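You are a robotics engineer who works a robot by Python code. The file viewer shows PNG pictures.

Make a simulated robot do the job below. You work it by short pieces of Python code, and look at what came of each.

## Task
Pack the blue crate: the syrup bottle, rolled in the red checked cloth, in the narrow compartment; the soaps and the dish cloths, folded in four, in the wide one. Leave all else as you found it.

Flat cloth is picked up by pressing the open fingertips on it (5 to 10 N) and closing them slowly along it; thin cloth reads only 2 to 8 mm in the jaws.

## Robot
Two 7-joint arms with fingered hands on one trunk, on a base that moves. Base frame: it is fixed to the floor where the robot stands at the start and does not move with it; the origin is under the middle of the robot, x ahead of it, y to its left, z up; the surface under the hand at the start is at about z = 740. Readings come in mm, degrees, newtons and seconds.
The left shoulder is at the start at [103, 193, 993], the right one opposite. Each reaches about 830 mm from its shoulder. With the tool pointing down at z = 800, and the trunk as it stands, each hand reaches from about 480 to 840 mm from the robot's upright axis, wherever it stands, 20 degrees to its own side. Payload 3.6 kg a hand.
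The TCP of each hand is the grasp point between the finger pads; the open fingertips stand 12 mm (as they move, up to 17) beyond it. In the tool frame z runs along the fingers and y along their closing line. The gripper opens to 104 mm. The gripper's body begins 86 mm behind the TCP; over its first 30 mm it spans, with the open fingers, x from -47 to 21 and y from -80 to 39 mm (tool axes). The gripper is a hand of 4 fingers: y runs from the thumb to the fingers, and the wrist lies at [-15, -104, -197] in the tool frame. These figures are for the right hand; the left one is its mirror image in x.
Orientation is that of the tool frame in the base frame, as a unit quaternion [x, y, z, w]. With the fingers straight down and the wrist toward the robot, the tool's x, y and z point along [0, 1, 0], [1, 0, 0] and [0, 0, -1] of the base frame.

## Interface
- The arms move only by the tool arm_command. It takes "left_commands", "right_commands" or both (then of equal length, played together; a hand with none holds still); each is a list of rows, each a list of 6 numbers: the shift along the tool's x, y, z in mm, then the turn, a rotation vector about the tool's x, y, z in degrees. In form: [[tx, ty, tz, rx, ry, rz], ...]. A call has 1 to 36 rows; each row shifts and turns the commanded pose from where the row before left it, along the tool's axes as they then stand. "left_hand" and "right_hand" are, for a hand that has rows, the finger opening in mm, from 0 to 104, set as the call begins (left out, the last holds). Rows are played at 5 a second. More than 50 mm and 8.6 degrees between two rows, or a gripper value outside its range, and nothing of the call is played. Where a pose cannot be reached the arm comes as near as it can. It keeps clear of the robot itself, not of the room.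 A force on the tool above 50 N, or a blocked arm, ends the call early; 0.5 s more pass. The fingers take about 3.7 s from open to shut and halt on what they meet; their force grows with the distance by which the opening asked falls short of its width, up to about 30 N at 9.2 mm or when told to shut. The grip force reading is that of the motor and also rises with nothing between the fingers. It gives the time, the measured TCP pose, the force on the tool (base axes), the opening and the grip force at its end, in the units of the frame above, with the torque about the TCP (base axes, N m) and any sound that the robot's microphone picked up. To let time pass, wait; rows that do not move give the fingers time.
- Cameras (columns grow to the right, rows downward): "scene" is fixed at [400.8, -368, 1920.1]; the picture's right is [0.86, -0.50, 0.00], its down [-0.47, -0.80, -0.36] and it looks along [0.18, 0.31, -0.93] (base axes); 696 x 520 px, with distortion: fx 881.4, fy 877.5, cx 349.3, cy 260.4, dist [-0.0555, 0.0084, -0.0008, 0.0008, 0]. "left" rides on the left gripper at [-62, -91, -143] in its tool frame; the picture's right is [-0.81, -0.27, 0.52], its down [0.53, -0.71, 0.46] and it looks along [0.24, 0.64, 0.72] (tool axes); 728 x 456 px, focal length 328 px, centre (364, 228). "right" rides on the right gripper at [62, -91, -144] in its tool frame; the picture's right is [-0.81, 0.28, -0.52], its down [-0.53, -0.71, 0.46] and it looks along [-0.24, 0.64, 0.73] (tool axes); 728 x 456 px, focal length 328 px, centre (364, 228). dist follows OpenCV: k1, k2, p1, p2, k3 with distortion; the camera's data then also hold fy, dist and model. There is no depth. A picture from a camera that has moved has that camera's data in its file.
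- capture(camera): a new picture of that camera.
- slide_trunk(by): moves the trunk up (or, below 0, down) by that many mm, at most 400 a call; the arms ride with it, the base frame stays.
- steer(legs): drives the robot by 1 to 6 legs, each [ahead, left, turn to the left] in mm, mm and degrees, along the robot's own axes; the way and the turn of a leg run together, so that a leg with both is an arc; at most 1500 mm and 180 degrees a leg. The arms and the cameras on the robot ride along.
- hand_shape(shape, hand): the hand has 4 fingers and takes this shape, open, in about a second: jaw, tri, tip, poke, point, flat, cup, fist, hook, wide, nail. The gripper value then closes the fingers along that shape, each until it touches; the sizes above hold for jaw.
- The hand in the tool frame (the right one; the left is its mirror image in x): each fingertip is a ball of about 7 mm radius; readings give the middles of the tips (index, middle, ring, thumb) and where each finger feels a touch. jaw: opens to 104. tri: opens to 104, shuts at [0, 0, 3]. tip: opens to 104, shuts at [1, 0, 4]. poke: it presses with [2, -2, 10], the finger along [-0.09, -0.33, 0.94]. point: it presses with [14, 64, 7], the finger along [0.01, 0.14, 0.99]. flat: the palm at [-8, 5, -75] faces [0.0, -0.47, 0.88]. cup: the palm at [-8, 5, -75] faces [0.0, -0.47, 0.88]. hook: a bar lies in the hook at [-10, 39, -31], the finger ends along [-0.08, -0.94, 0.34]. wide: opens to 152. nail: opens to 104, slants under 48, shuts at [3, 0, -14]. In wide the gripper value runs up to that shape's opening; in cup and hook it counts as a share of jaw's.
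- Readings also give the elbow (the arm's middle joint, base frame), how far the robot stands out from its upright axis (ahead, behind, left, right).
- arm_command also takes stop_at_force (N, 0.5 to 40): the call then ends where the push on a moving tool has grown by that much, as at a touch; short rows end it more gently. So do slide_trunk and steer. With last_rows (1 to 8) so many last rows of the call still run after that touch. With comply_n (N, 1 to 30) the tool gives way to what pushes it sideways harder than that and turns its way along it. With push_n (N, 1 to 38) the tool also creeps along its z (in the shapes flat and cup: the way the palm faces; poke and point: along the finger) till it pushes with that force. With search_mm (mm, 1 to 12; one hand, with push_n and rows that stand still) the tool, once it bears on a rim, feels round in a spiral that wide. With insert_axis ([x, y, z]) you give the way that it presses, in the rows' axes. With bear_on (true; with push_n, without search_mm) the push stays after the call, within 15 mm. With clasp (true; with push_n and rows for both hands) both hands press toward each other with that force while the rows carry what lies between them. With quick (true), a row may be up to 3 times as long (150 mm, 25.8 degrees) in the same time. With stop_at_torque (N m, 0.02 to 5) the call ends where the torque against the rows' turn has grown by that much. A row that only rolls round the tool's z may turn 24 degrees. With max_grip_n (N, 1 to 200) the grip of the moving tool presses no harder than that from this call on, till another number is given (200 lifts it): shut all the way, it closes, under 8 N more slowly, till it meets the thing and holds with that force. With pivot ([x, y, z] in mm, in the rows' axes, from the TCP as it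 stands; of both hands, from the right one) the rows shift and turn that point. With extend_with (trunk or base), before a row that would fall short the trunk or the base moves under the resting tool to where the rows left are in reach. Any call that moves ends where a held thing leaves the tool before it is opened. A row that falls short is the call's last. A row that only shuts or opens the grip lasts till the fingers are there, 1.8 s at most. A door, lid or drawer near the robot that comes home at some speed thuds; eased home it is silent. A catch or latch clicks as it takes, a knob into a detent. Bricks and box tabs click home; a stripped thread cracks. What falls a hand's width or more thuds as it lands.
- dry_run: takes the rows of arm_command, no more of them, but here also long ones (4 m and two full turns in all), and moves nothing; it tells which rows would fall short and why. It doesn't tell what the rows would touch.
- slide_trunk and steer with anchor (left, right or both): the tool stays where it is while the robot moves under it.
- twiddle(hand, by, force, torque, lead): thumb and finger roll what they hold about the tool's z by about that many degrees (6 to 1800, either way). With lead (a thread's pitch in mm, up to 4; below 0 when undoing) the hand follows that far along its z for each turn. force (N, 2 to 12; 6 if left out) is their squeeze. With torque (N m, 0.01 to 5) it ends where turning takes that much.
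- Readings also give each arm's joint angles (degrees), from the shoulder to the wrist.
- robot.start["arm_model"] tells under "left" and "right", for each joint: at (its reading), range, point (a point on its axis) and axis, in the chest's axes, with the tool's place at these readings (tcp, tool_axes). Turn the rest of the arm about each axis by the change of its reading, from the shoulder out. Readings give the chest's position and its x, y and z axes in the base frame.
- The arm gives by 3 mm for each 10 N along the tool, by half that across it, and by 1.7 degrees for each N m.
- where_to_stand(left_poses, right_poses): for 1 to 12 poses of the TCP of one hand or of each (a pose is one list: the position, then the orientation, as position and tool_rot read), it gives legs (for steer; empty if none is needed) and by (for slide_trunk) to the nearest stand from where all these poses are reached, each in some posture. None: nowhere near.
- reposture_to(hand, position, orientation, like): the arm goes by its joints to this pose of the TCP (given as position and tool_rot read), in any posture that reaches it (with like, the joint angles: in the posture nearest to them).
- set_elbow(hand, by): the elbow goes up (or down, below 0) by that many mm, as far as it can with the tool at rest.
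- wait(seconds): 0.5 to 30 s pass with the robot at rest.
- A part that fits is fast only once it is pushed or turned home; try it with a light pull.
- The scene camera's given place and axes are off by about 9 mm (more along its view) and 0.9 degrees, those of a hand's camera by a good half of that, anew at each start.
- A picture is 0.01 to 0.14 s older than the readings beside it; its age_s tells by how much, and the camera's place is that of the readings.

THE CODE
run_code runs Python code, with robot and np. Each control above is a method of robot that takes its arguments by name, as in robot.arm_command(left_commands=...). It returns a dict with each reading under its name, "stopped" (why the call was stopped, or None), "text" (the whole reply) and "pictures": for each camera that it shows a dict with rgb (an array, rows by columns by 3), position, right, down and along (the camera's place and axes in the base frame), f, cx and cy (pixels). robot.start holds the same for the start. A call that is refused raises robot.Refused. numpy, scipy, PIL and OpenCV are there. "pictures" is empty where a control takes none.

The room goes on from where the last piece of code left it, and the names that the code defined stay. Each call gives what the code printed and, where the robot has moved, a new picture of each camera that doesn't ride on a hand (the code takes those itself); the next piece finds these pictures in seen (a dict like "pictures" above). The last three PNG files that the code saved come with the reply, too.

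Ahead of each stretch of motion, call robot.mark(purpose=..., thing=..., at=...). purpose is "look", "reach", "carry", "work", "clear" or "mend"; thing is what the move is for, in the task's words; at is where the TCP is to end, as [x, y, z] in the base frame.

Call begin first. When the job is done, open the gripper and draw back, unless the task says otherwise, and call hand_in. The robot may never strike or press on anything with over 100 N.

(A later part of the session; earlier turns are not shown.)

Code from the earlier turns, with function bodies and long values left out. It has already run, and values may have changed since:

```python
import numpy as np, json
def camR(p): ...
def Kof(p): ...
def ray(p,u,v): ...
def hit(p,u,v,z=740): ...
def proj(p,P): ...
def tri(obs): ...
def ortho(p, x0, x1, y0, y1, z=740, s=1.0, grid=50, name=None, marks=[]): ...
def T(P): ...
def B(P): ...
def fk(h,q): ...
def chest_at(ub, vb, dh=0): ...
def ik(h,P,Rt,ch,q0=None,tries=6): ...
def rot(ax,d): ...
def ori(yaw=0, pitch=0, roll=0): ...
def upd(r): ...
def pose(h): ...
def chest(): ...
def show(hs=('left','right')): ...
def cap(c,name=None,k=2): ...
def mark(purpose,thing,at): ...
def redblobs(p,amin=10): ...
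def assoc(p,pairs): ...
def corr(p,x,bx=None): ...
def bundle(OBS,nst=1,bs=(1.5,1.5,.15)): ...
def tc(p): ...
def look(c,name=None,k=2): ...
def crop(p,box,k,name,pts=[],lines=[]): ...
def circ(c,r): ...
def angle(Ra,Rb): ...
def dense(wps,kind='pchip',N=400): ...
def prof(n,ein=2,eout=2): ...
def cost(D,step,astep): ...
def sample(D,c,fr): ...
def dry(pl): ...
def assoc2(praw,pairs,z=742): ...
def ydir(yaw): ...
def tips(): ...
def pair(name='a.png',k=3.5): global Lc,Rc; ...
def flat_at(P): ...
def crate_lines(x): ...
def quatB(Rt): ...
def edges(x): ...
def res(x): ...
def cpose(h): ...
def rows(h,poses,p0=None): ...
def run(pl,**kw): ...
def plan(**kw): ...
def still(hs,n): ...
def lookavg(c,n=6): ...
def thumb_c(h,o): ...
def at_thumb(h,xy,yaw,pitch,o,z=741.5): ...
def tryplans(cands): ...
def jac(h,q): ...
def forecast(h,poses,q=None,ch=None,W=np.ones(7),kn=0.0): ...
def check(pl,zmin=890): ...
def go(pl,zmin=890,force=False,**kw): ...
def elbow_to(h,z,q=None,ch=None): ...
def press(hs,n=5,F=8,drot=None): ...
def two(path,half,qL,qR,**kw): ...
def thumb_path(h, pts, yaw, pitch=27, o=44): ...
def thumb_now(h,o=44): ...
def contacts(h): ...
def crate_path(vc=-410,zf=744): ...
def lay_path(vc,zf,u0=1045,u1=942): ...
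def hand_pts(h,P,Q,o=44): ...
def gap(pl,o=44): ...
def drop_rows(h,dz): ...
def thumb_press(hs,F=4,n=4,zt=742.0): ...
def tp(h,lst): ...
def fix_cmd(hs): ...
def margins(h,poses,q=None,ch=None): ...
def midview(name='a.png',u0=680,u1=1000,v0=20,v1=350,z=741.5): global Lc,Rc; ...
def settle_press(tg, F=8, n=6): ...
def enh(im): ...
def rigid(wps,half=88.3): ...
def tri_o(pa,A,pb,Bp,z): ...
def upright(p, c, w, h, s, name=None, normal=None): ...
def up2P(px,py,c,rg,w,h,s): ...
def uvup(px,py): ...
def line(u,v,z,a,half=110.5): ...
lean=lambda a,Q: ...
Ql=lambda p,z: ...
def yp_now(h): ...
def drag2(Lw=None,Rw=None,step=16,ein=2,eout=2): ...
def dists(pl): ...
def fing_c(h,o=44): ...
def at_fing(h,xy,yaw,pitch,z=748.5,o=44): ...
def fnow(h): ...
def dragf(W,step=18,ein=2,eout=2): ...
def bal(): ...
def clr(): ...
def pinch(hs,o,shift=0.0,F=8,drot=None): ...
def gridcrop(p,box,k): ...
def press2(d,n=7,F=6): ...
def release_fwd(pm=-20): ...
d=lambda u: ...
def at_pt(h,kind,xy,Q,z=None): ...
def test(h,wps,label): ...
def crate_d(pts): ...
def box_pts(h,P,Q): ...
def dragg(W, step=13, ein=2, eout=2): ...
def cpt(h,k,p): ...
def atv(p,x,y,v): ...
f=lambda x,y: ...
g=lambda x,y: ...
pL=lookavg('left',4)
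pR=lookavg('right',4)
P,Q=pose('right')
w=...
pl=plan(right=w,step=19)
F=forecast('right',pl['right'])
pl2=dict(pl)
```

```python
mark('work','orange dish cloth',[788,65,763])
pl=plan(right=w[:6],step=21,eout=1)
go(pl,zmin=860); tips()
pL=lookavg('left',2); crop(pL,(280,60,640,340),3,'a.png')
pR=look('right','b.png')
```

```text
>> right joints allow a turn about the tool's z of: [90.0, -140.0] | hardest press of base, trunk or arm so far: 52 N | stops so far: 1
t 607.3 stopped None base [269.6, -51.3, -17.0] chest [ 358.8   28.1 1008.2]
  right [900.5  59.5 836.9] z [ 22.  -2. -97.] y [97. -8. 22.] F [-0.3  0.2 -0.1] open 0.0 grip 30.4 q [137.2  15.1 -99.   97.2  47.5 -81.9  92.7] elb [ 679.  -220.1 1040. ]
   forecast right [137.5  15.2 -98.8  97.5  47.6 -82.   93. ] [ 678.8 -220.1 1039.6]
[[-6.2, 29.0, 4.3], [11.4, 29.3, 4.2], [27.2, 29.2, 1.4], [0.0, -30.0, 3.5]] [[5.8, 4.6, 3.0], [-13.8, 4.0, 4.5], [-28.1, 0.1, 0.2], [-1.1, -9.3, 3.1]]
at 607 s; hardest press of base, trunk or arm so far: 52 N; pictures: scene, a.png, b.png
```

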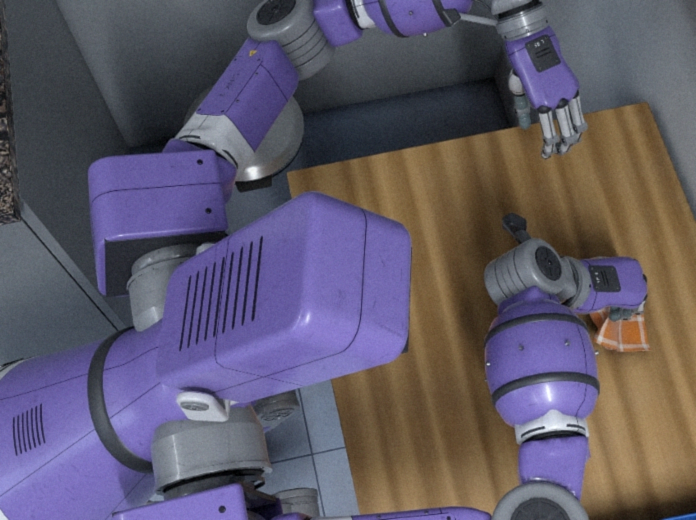

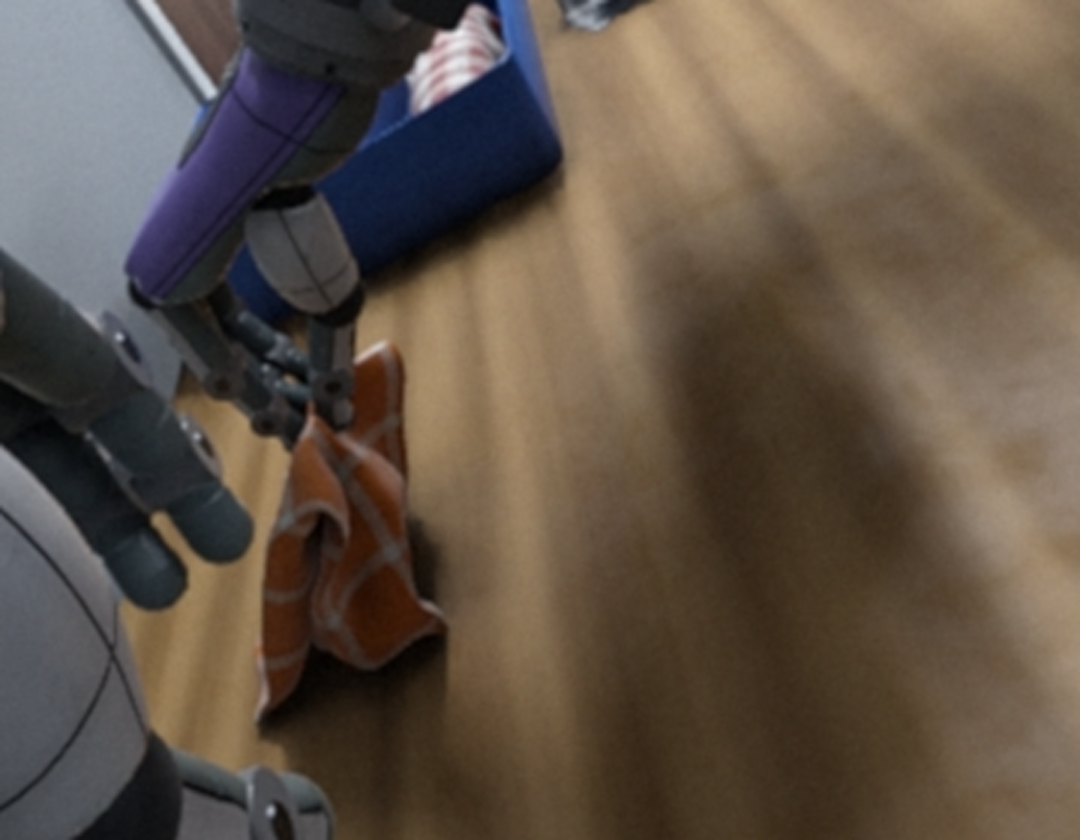

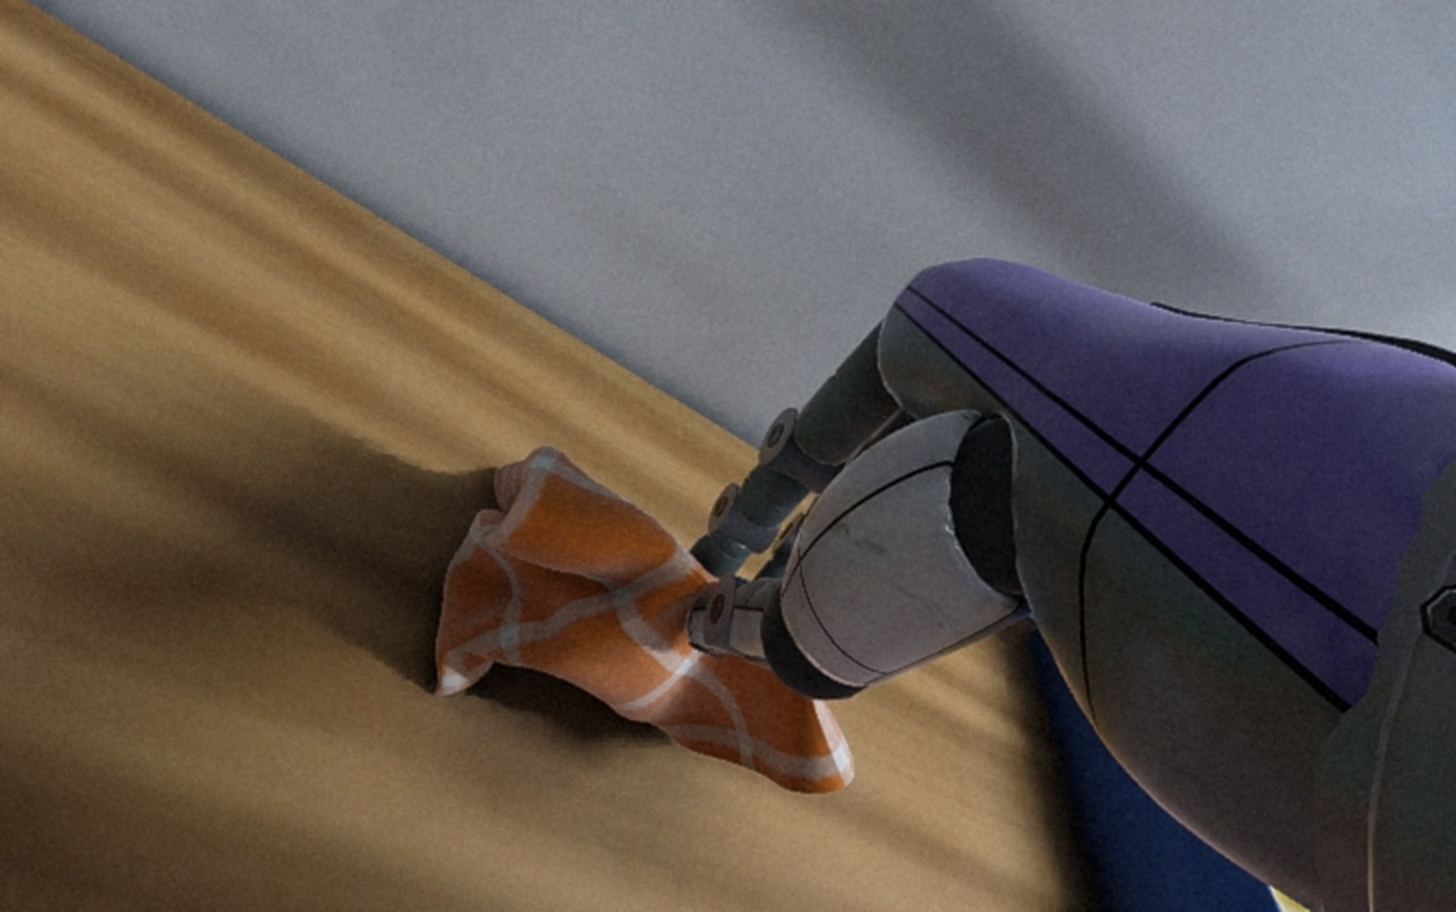

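```python
pL=lookavg('left',4); crop(pL,(340,160,460,320),7,'a.png')
pR=lookavg('right',4); crop(pR,(200,210,440,410),5,'b.png')
pS=lookavg('scene',4); crop(pS,(570,280,680,380),8,'c.png')
```

```text
at 607 s; hardest press of base, trunk or arm so far: 52 N; pictures: a.png, b.png, c.png
```

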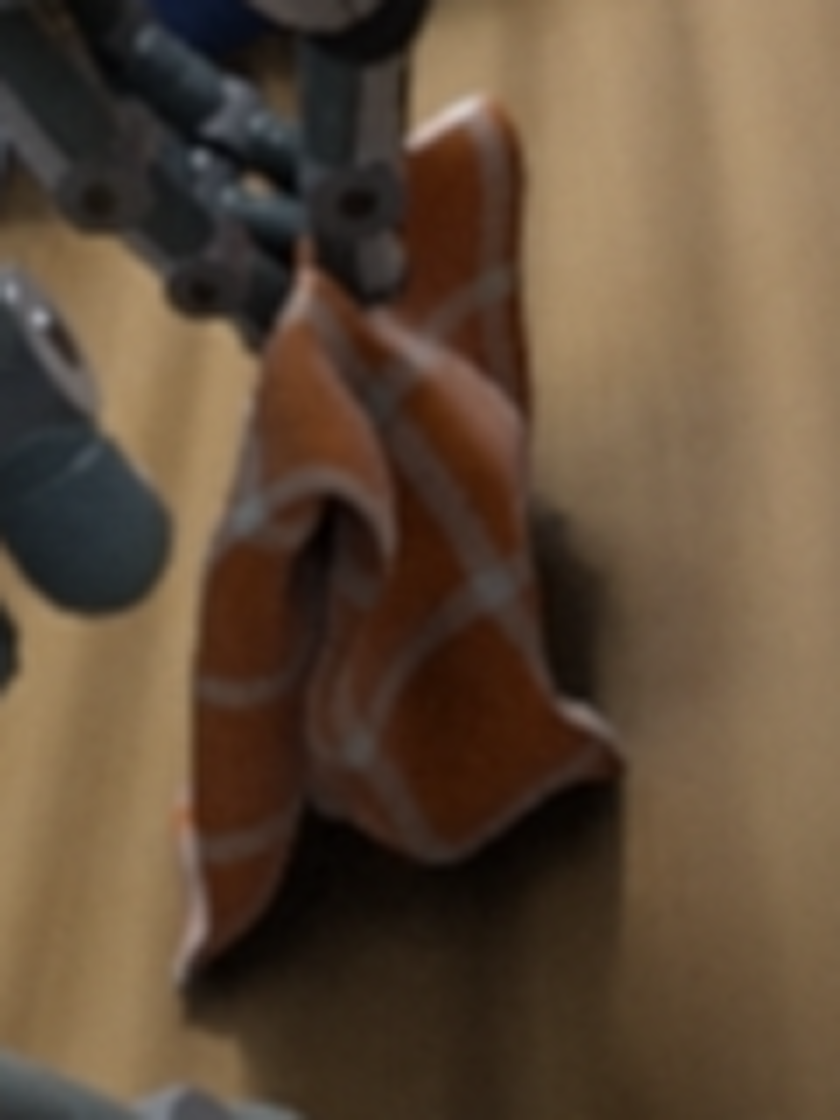

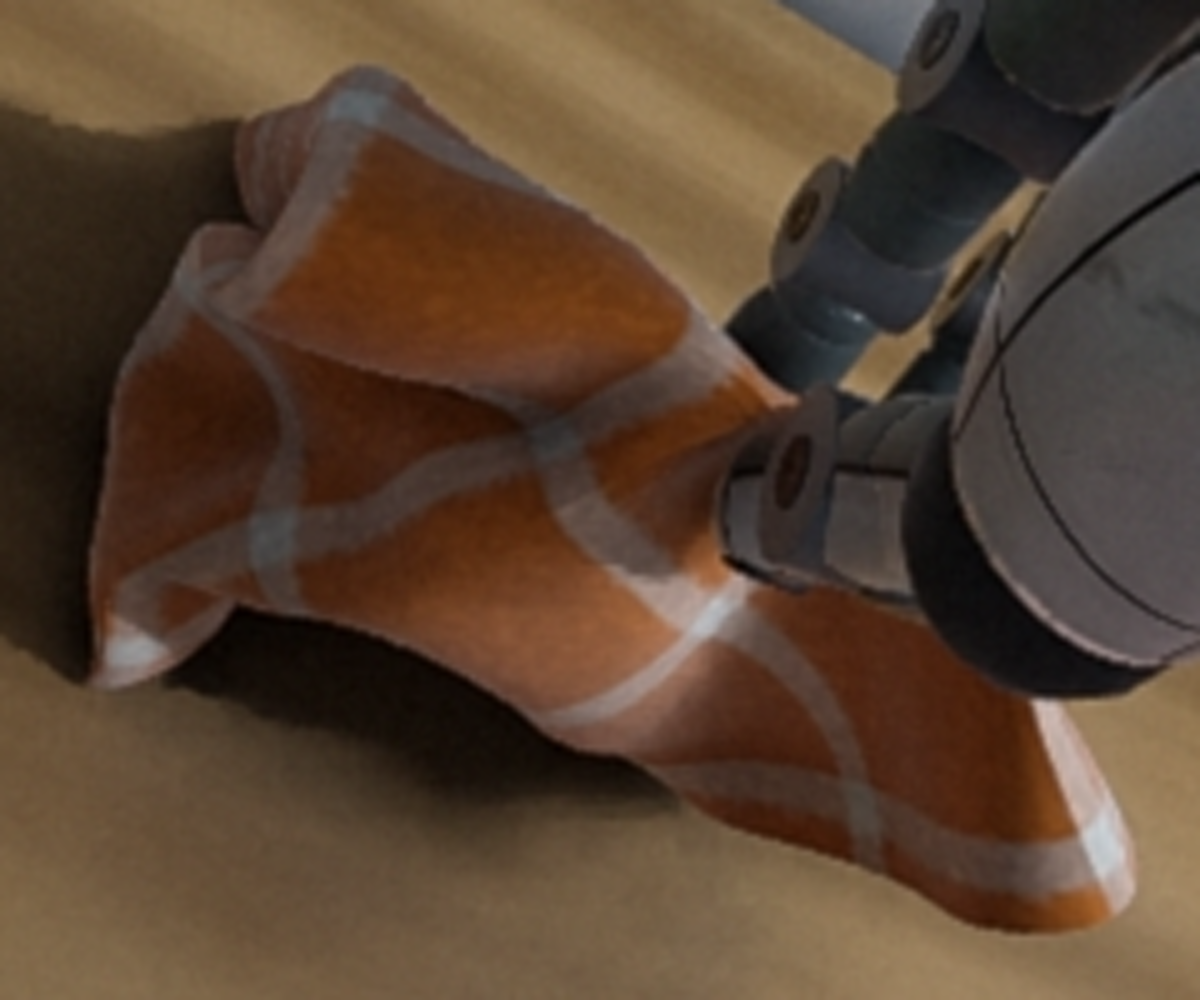

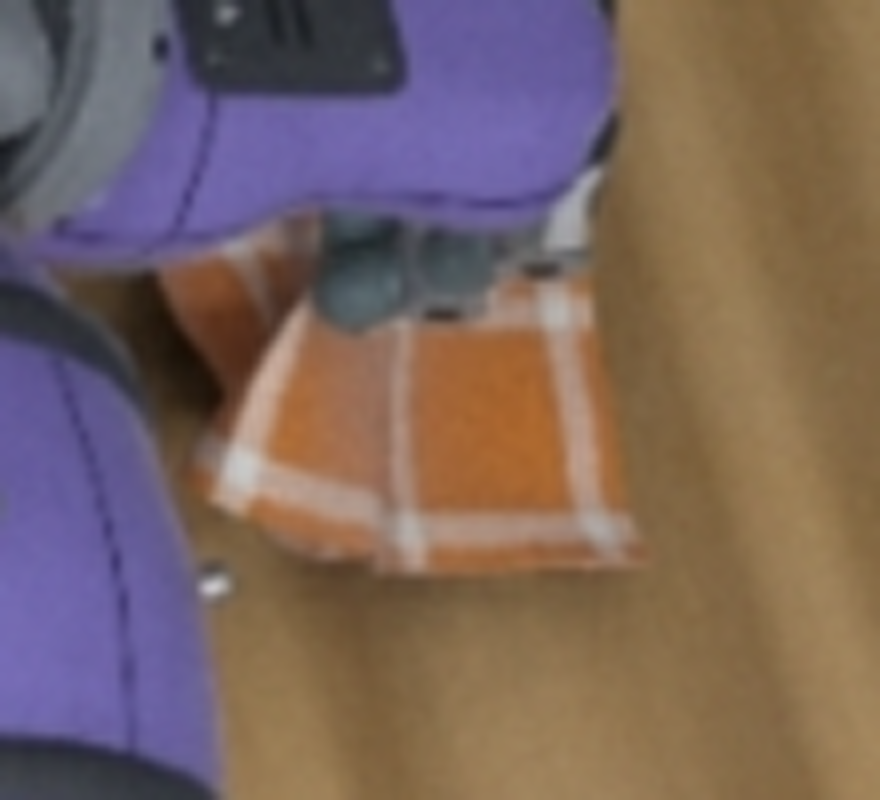

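```python
w1=[([892,50,900],ori(-5,8)),([835,-110,962],ori(-5,-4)),([755,-320,968],ori(-4,-14)),([726,-395,940],ori(-4,-18))]
w2=[([738,-402,912],ori(-4,-18)),([790,-404,878],ori(-4,-18)),([850,-405,855],ori(-4,-16)),([905,-406,843],ori(-4,-12))]
w3=[([965,-407,828],ori(-4,-2)),([1010,-408,808],ori(-4,8)),([1030,-408,797],ori(-4,12))]
pl=plan(right=w1+w2+w3,step=28)
F=forecast('right',pl['right']); print(np.round([np.r_[f[0],f[1]] for f in F][::2]))
print(len(pl['right']),check(pl,860)); print(robot.dry_run(right_commands=rows('right',pl['right'])[:36])['text'][:80])
```

```text
[[ 138.   15.  -98.   97.   49.  -82.   92.  678. -220. 1045.]
 [ 142.   16.  -94.   95.   58.  -84.   86.  672. -226. 1069.]
 [ 146.   22.  -90.   97.   67.  -87.   79.  659. -257. 1086.]
 [ 147.   30.  -88.  101.   73.  -89.   74.  640. -298. 1091.]
 [ 149.   39.  -86.  104.   77.  -91.   69.  617. -338. 1090.]
 [ 149.   47.  -85.  107.   81.  -92.   63.  589. -374. 1083.]
 [ 150.   55.  -84.  108.   85.  -93.   56.  558. -405. 1074.]
 [ 151.   63.  -83.  108.   88.  -95.   49.  526. -430. 1063.]
 [ 151.   70.  -82.  107.   90.  -97.   40.  495. -448. 1052.]
 [ 152.   75.  -82.  103.   91. -100.   31.  468. -460. 1042.]
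 [ 151.   81.  -83.  101.   91. -100.   23.  442. -469. 1029.]
 [ 146.   81.  -87.   98.   89.  -92.   20.  443. -469. 1020.]
 [ 142.   75.  -89.   89.   88.  -86.   18.  479. -458. 1023.]
 [ 139.   67.  -90.   78.   87.  -80.   15.  517. -442. 1023.]
 [ 136.   60.  -90.   66.   86.  -73.   11.  554. -420. 1021.]
 [ 132.   55.  -89.   59.   85.  -62.    8.  575. -404. 1011.]
 [ 127.   52.  -88.   54.   83.  -46.    8.  588. -393.  992.]
 [ 124.   49.  -87.   49.   84.  -39.    6.  599. -382.  980.]]
35 {'right': (array([123.8,  48.9, -87. ,  48.9,  83.7, -39. ,   5.7]), array([ 598.6, -381.9,  980. ]), array([ 886.1, -413. ,  968.3]))}
every row is in reach
right fingertips at the last pose, as now bent (base frame
at 607 s; hardest press of base, trunk or arm so far: 52 N; pictures: scene
```

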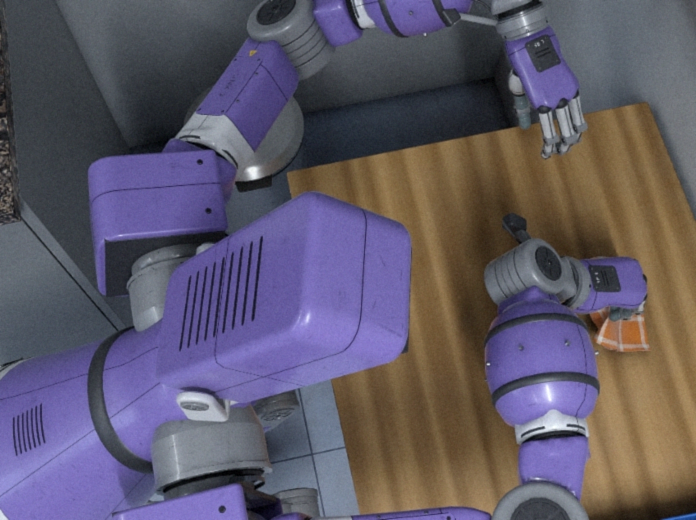

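```python
mark('carry','orange dish cloth',[730,-398,945])
w1=[([893,52,900],ori(-5,8)),([838,-110,962],ori(-5,-2)),([756,-320,968],ori(-4,-10)),([730,-398,948],ori(-4,-12))]
pl=plan(right=w1,step=32)
print(check(pl,860))
go(pl,zmin=860); tips()
pL=lookavg('left',2); crop(pL,(380,0,560,130),6,'a.png')
pR=look('right','b.png')
```

```text
{'right': (array([150.8,  84.7, -82.8, 103.6,  89.5, -95.4,  22.1]), array([ 423.5, -472.8, 1021.6]), array([ 667.9, -408.7, 1162.7]))}
>> right joints allow a turn about the tool's z of: [50.0, -90.0] | hardest press of base, trunk or arm so far: 52 N | stops so far: 1
t 611.7 stopped None base [269.6, -51.3, -17.0] chest [ 358.8   28.  1008.2]
  right [ 731.9 -398.6  949.8] z [-21.   1. -98.] y [ 97.  -7. -21.] F [-0.8  0.3 -0.2] open 0.0 grip 29.9 q [147.4  83.9 -78.9 102.7  89.1 -96.3  21.7] elb [ 427.9 -472.6 1022. ]
   forecast right [150.8  84.7 -82.8 103.6  89.5 -95.4  22.1] [ 423.5 -472.8 1021.6]
[[-6.2, 29.0, 4.3], [11.4, 29.3, 4.2], [27.2, 29.2, 1.4], [0.0, -30.0, 3.5]] [[5.8, 4.1, 4.1], [-13.8, 4.0, 4.5], [-28.1, 0.1, 0.2], [-1.1, -9.3, 3.1]]
at 612 s; hardest press of base, trunk or arm so far: 52 N; pictures: scene, a.png, b.png
```

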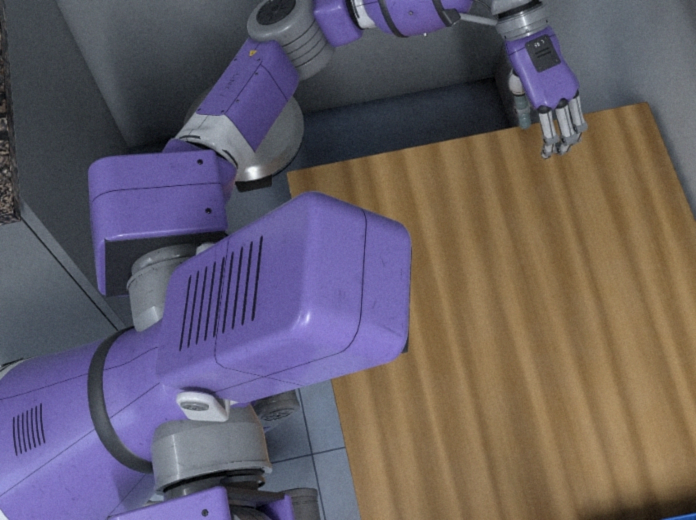

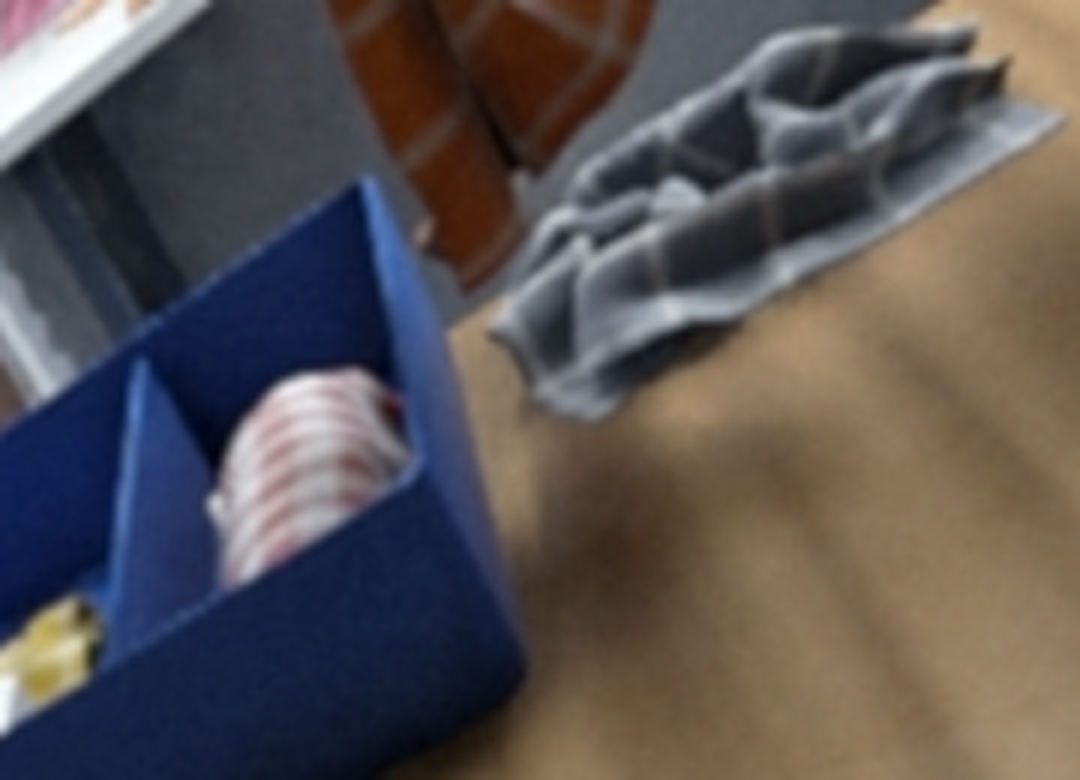

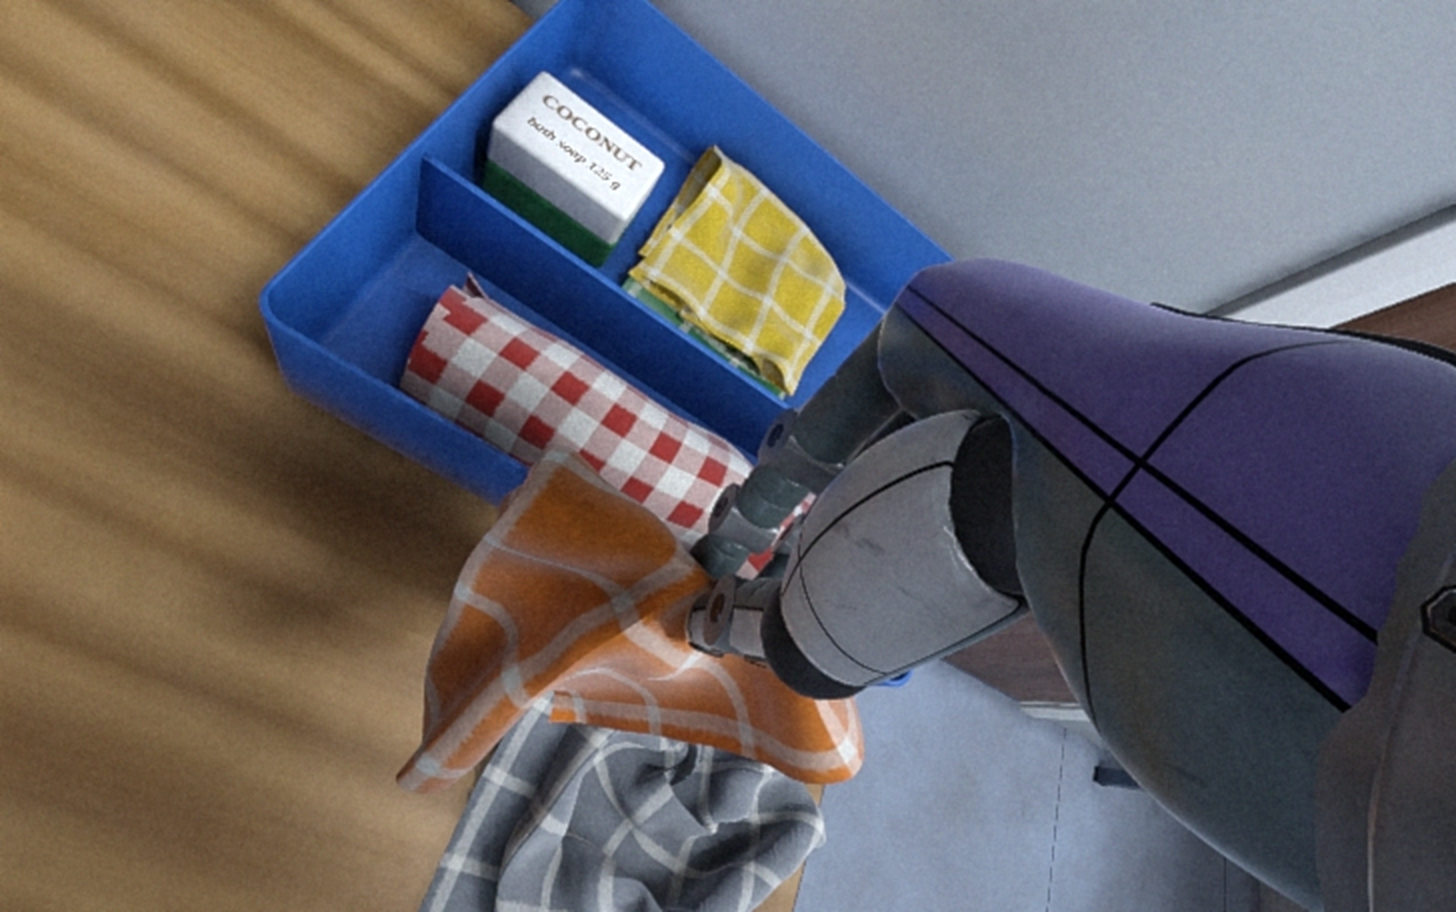

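```python
mark('carry','orange dish cloth',[1030,-408,797])
w2=[([748,-402,916],ori(-4,-14)),([795,-404,880],ori(-4,-17)),([850,-405,857],ori(-4,-17)),([880,-405,850],ori(-4,-15))]
pl=plan(right=w2,step=15,eout=1)
go(pl,zmin=860); tips()
pL=lookavg('left',2); crop(pL,(340,0,520,130),6,'a.png')
pR=look('right','b.png')
```

```text
>> right joints allow a turn about the tool's z of: [100.0, -50.0] | hardest press of base, trunk or arm so far: 52 N | stops so far: 1
t 615.2 stopped None base [269.6, -51.3, -17.0] chest [ 359.    28.1 1007.3]
  right [ 881.9 -405.6  851.9] z [-26.   1. -97.] y [ 96.  -6. -26.] F [-1.1  0.2 -0.1] open 0.0 grip 30.5 q [136.3  61.1 -88.1  69.   85.7 -78.4  11.4] elb [ 547.  -424.6 1021. ]
   forecast right [135.   61.7 -86.8  69.8  85.3 -78.3  11.9] [ 544.2 -426.4 1018.4]
[[-6.2, 29.0, 4.3], [11.4, 29.3, 4.2], [27.2, 29.2, 1.4], [0.0, -30.0, 3.5]] [[5.8, 4.1, 4.1], [-13.8, 4.0, 4.5], [-28.1, 0.1, 0.2], [-1.1, -9.3, 3.1]]
at 615 s; hardest press of base, trunk or arm so far: 52 N; pictures: scene, a.png, b.png
```

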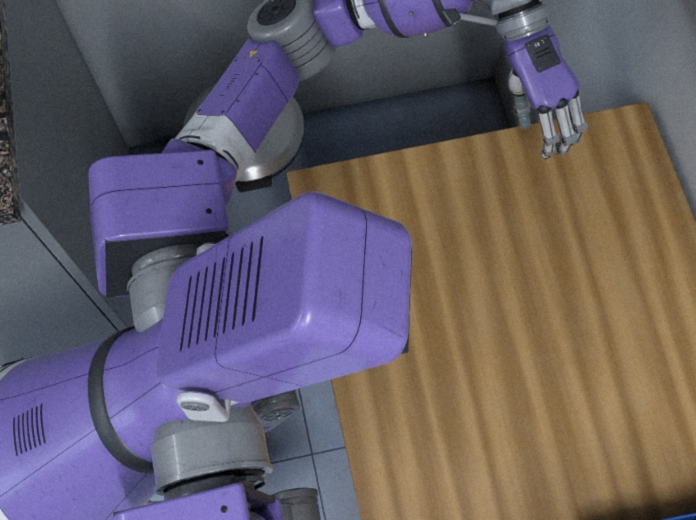

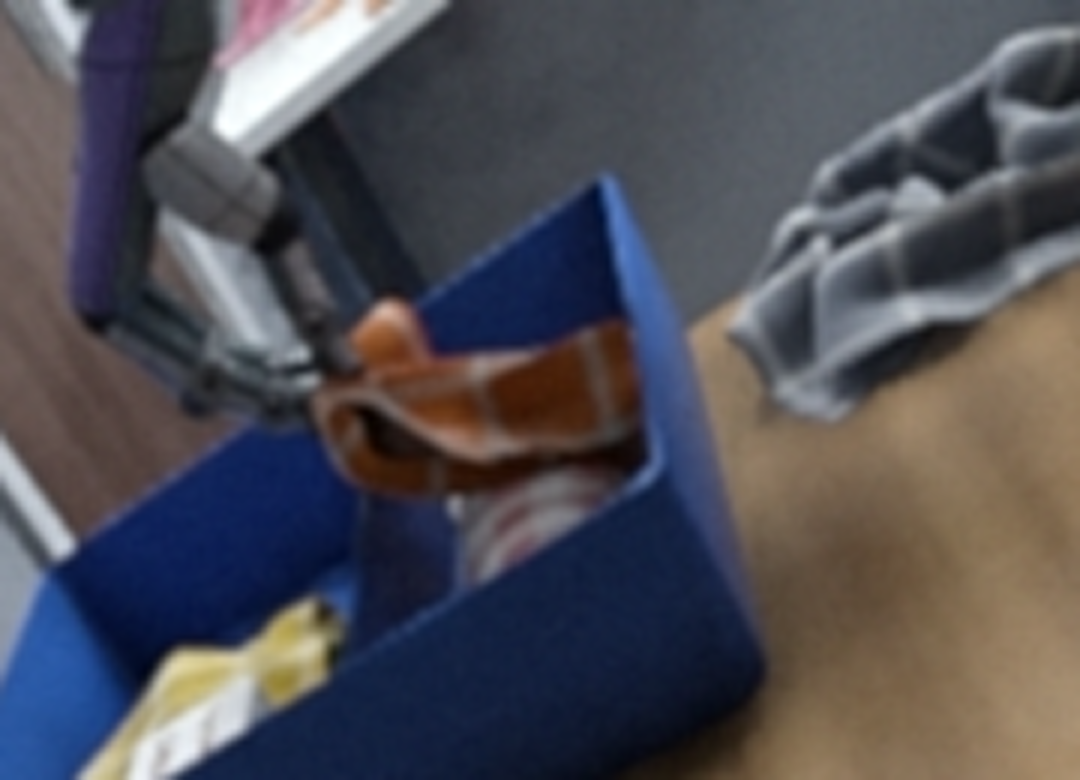

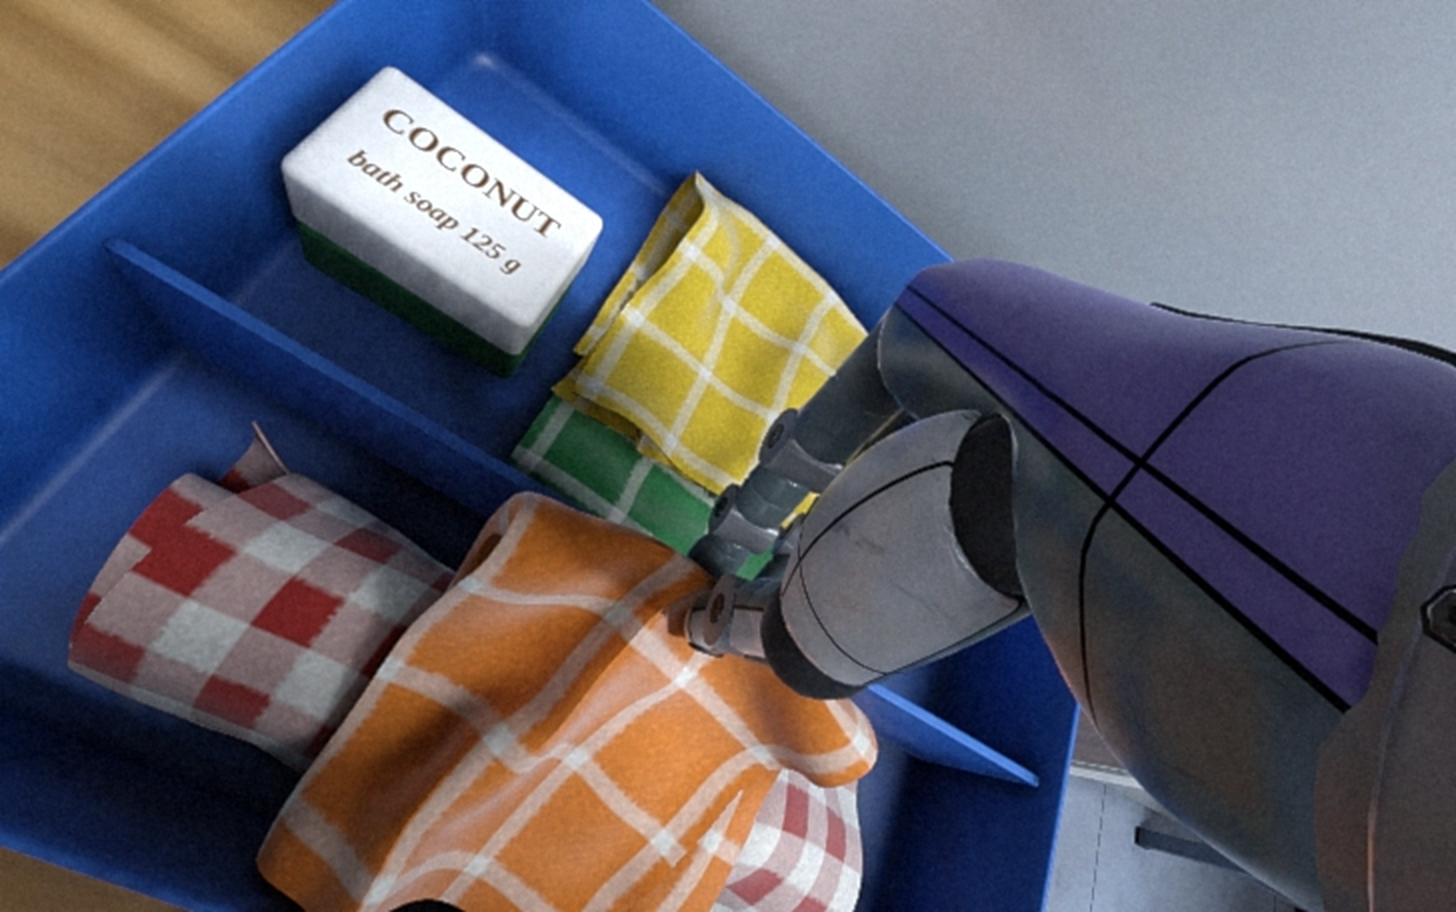

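```python
w3=[([925,-406,841],ori(-4,-9)),([975,-407,828],ori(-4,-1)),([1012,-408,812],ori(-4,7)),([1030,-408,803],ori(-4,11))]
pl=plan(right=w3,step=14,ein=1)
go(pl,zmin=860); tips()
pL=lookavg('left',3); crop(pL,(320,30,480,150),6,'a.png')
pR=look('right','b.png')
```

```text
>> right joints allow a turn about the tool's z of: [70.0, -10.0] | hardest press of base, trunk or arm so far: 52 N | stops so far: 1
t 618.3 stopped None base [269.6, -51.3, -17.0] chest [ 359.2   28.1 1006.9]
  right [1031.3 -407.9  803.9] z [ 18.  -2. -98.] y [98. -7. 18.] F [-0.7  0.3 -0.3] open 0.0 grip 30.4 q [125.   47.6 -86.7  46.8  84.2 -41.6   4.1] elb [ 604.6 -376.7  983. ]
   forecast right [123.8  48.1 -84.6  47.6  83.1 -41.7   4.5] [ 601.7 -378.9  980.3]
[[-6.2, 29.0, 4.3], [11.4, 29.3, 4.2], [27.2, 29.2, 1.4], [0.0, -30.0, 3.5]] [[6.7, 5.2, 4.1], [-13.8, 4.0, 4.5], [-28.1, 0.1, 0.2], [-1.1, -9.3, 3.1]]
at 618 s; hardest press of base, trunk or arm so far: 52 N; pictures: scene, a.png, b.png
```

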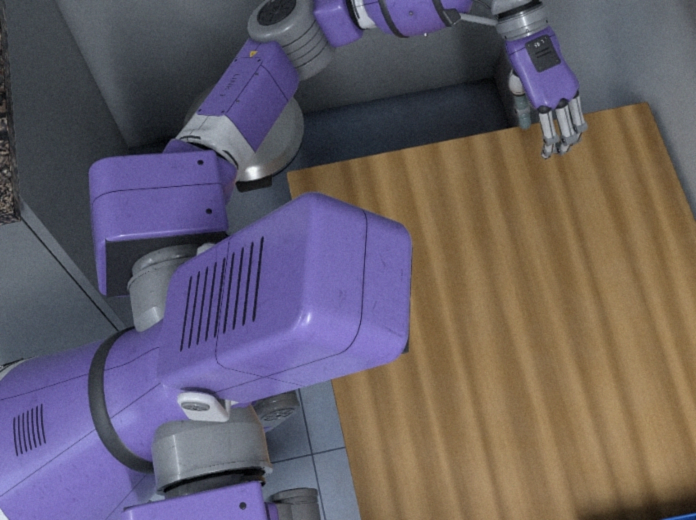

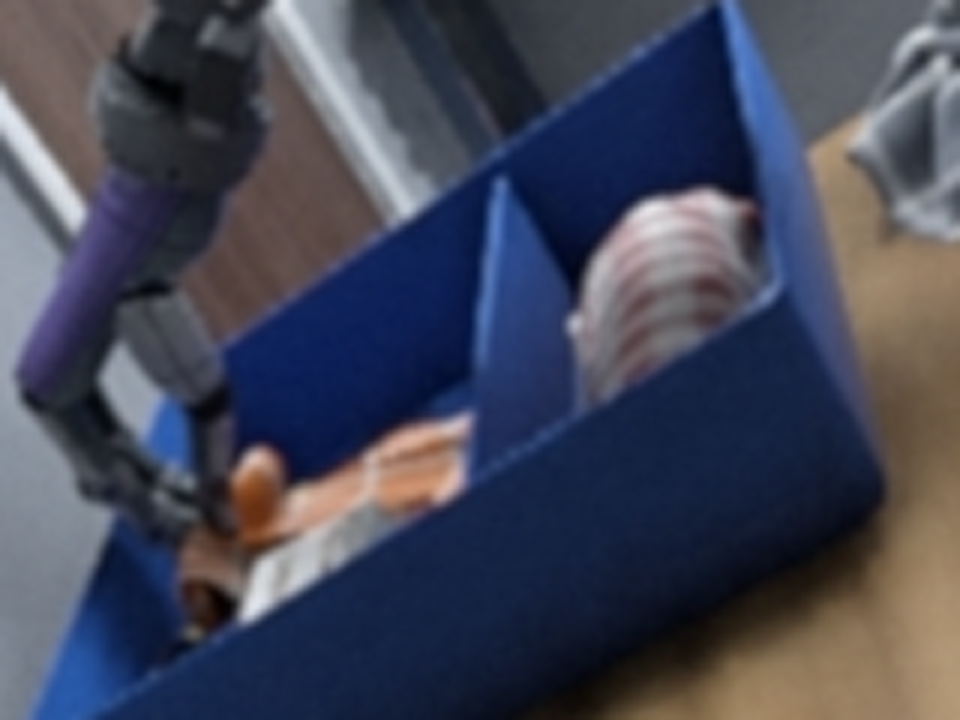

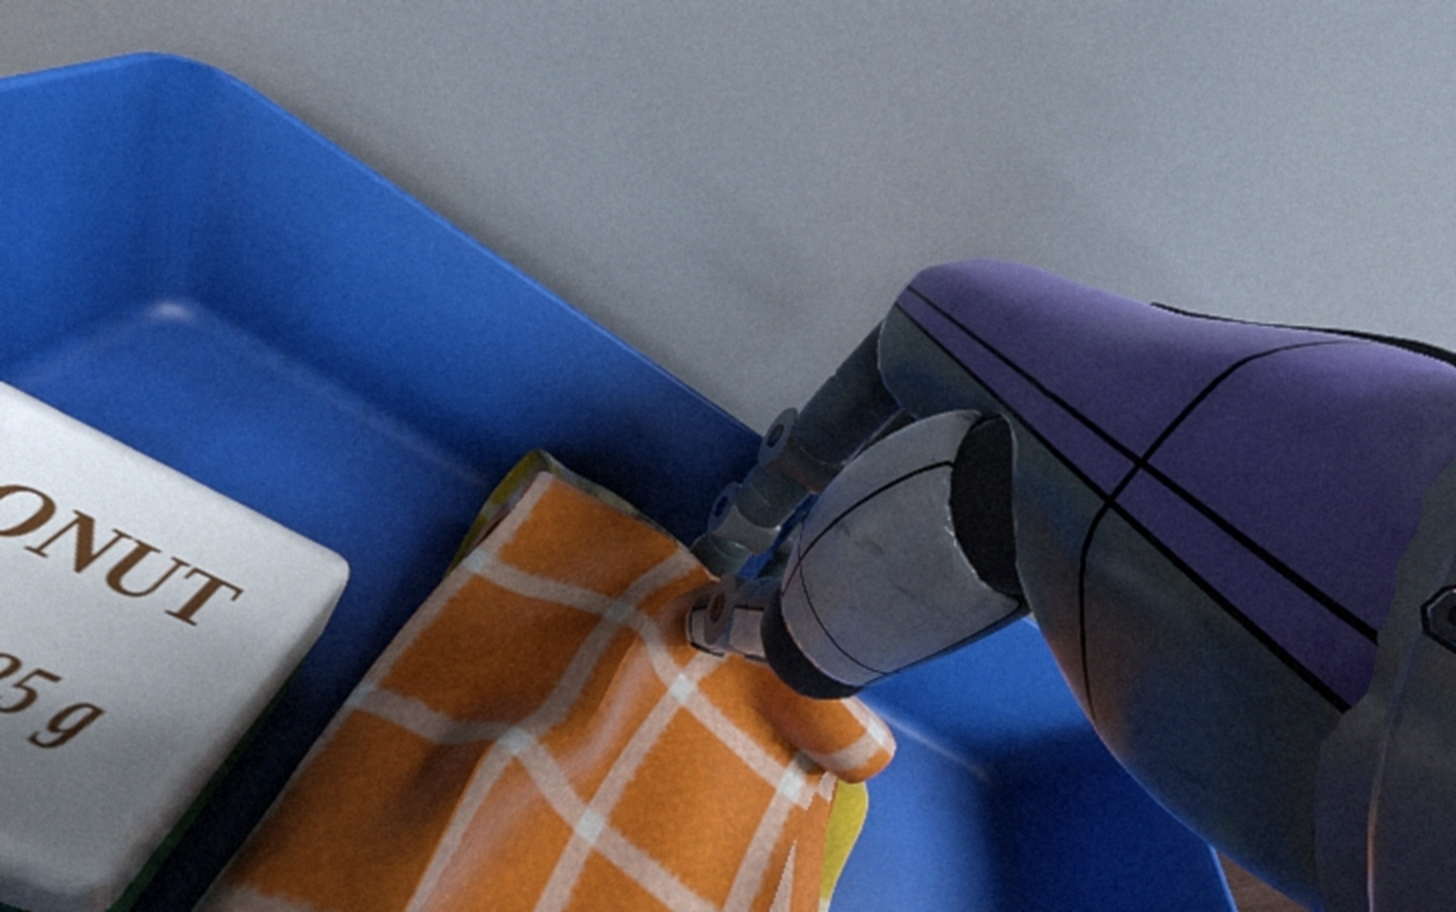

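```python
mark('clear','orange dish cloth',[1022,-406,850])
pl=plan(right=[([1030,-408,809],ori(-4,11)),([1030,-408,824],ori(-4,10)),([1022,-406,850],ori(-4,6))],n=8,ein=5)
go(pl,zmin=860,rh=22); tips()
pL=lookavg('left',3); crop(pL,(320,30,480,150),6,'a.png')
pR=look('right','b.png')
```

```text
>> right joints allow a turn about the tool's z of: [60.0, -10.0] | hardest press of base, trunk or arm so far: 52 N | stops so far: 1
t 620.4 stopped None base [269.6, -51.3, -17.0] chest [ 359.1   28.1 1006.9]
  right [1023.8 -406.1  851.4] z [ 10.  -1. -99.] y [99. -7. 10.] F [-0.6  0.1 -0.1] open 24.3 grip 0.1 q [130.9  44.6 -84.8  41.3  85.7 -53.1   0.1] elb [ 614.4 -364.3 1008. ]
   forecast right [131.2  45.4 -86.2  42.7  86.3 -52.5   1.1] [ 612.  -367.6 1008.9]
[[-6.2, 29.0, 4.3], [11.4, 29.3, 4.2], [27.2, 29.2, 1.4], [0.0, -30.0, 3.5]] [[6.0, 17.5, 3.8], [-11.3, 18.7, 2.5], [-27.5, 18.2, 0.1], [0.2, -19.3, 3.0]]
at 620 s; hardest press of base, trunk or arm so far: 52 N; pictures: scene, a.png, b.png
```

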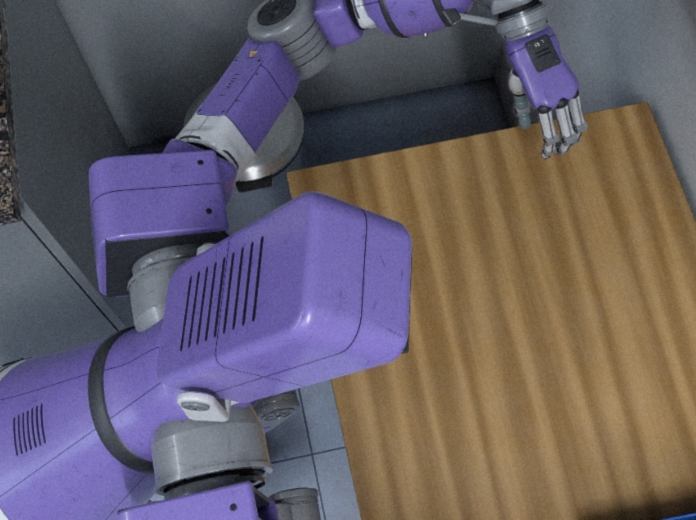

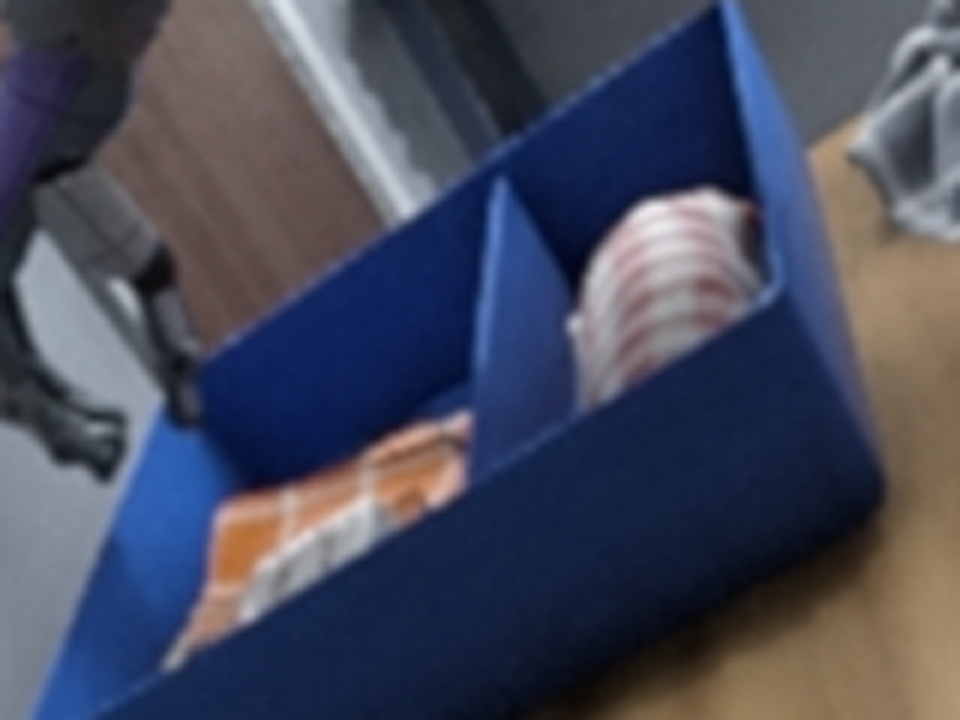

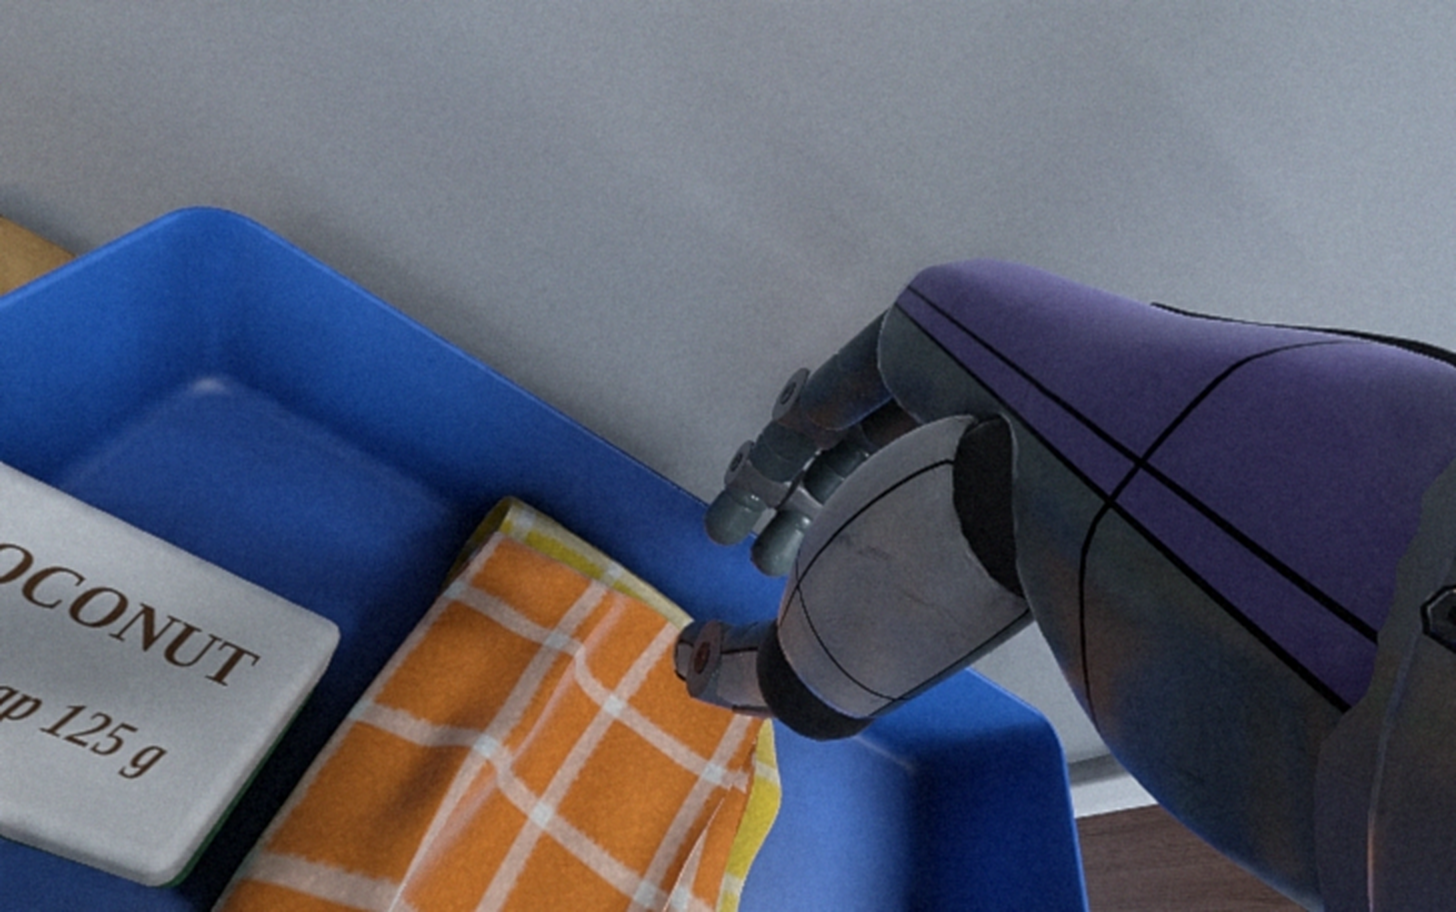

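```python
mark('clear','orange dish cloth',[850,-415,895])
pl=plan(right=[([950,-406,880],ori(-8,-2)),([850,-415,895],ori(-12,-10))],step=26)
go(pl,zmin=860,rh=24)
pR=lookavg('right',4); crop(pR,(120,70,480,380),3,'a.png')
ortho(pR,870,1090,-520,-300,785,4,name='b.png');
pL=lookavg('left',4); crop(pL,(340,70,420,130),12,'c.png')
```

```text
>> right joints allow a turn about the tool's z of: [110.0, -70.0] | hardest press of base, trunk or arm so far: 52 N | stops so far: 1
t 622.5 stopped None base [269.6, -51.3, -17.0] chest [ 359.1   28.1 1006.8]
  right [ 851.5 -415.1  897.1] z [-17.   3. -98.] y [ 96. -20. -17.] F [-0.5  0.2  0.1] open 25.8 grip 0.1 q [142.7  69.2 -88.2  81.8  81.6 -81.3  23.9] elb [ 505.7 -446.7 1030. ]
   forecast right [142.6  69.7 -88.5  82.3  81.9 -80.8  24.1] [ 503.  -447.9 1029. ]
at 623 s; hardest press of base, trunk or arm so far: 52 N; pictures: scene, a.png, b.png, c.png
```

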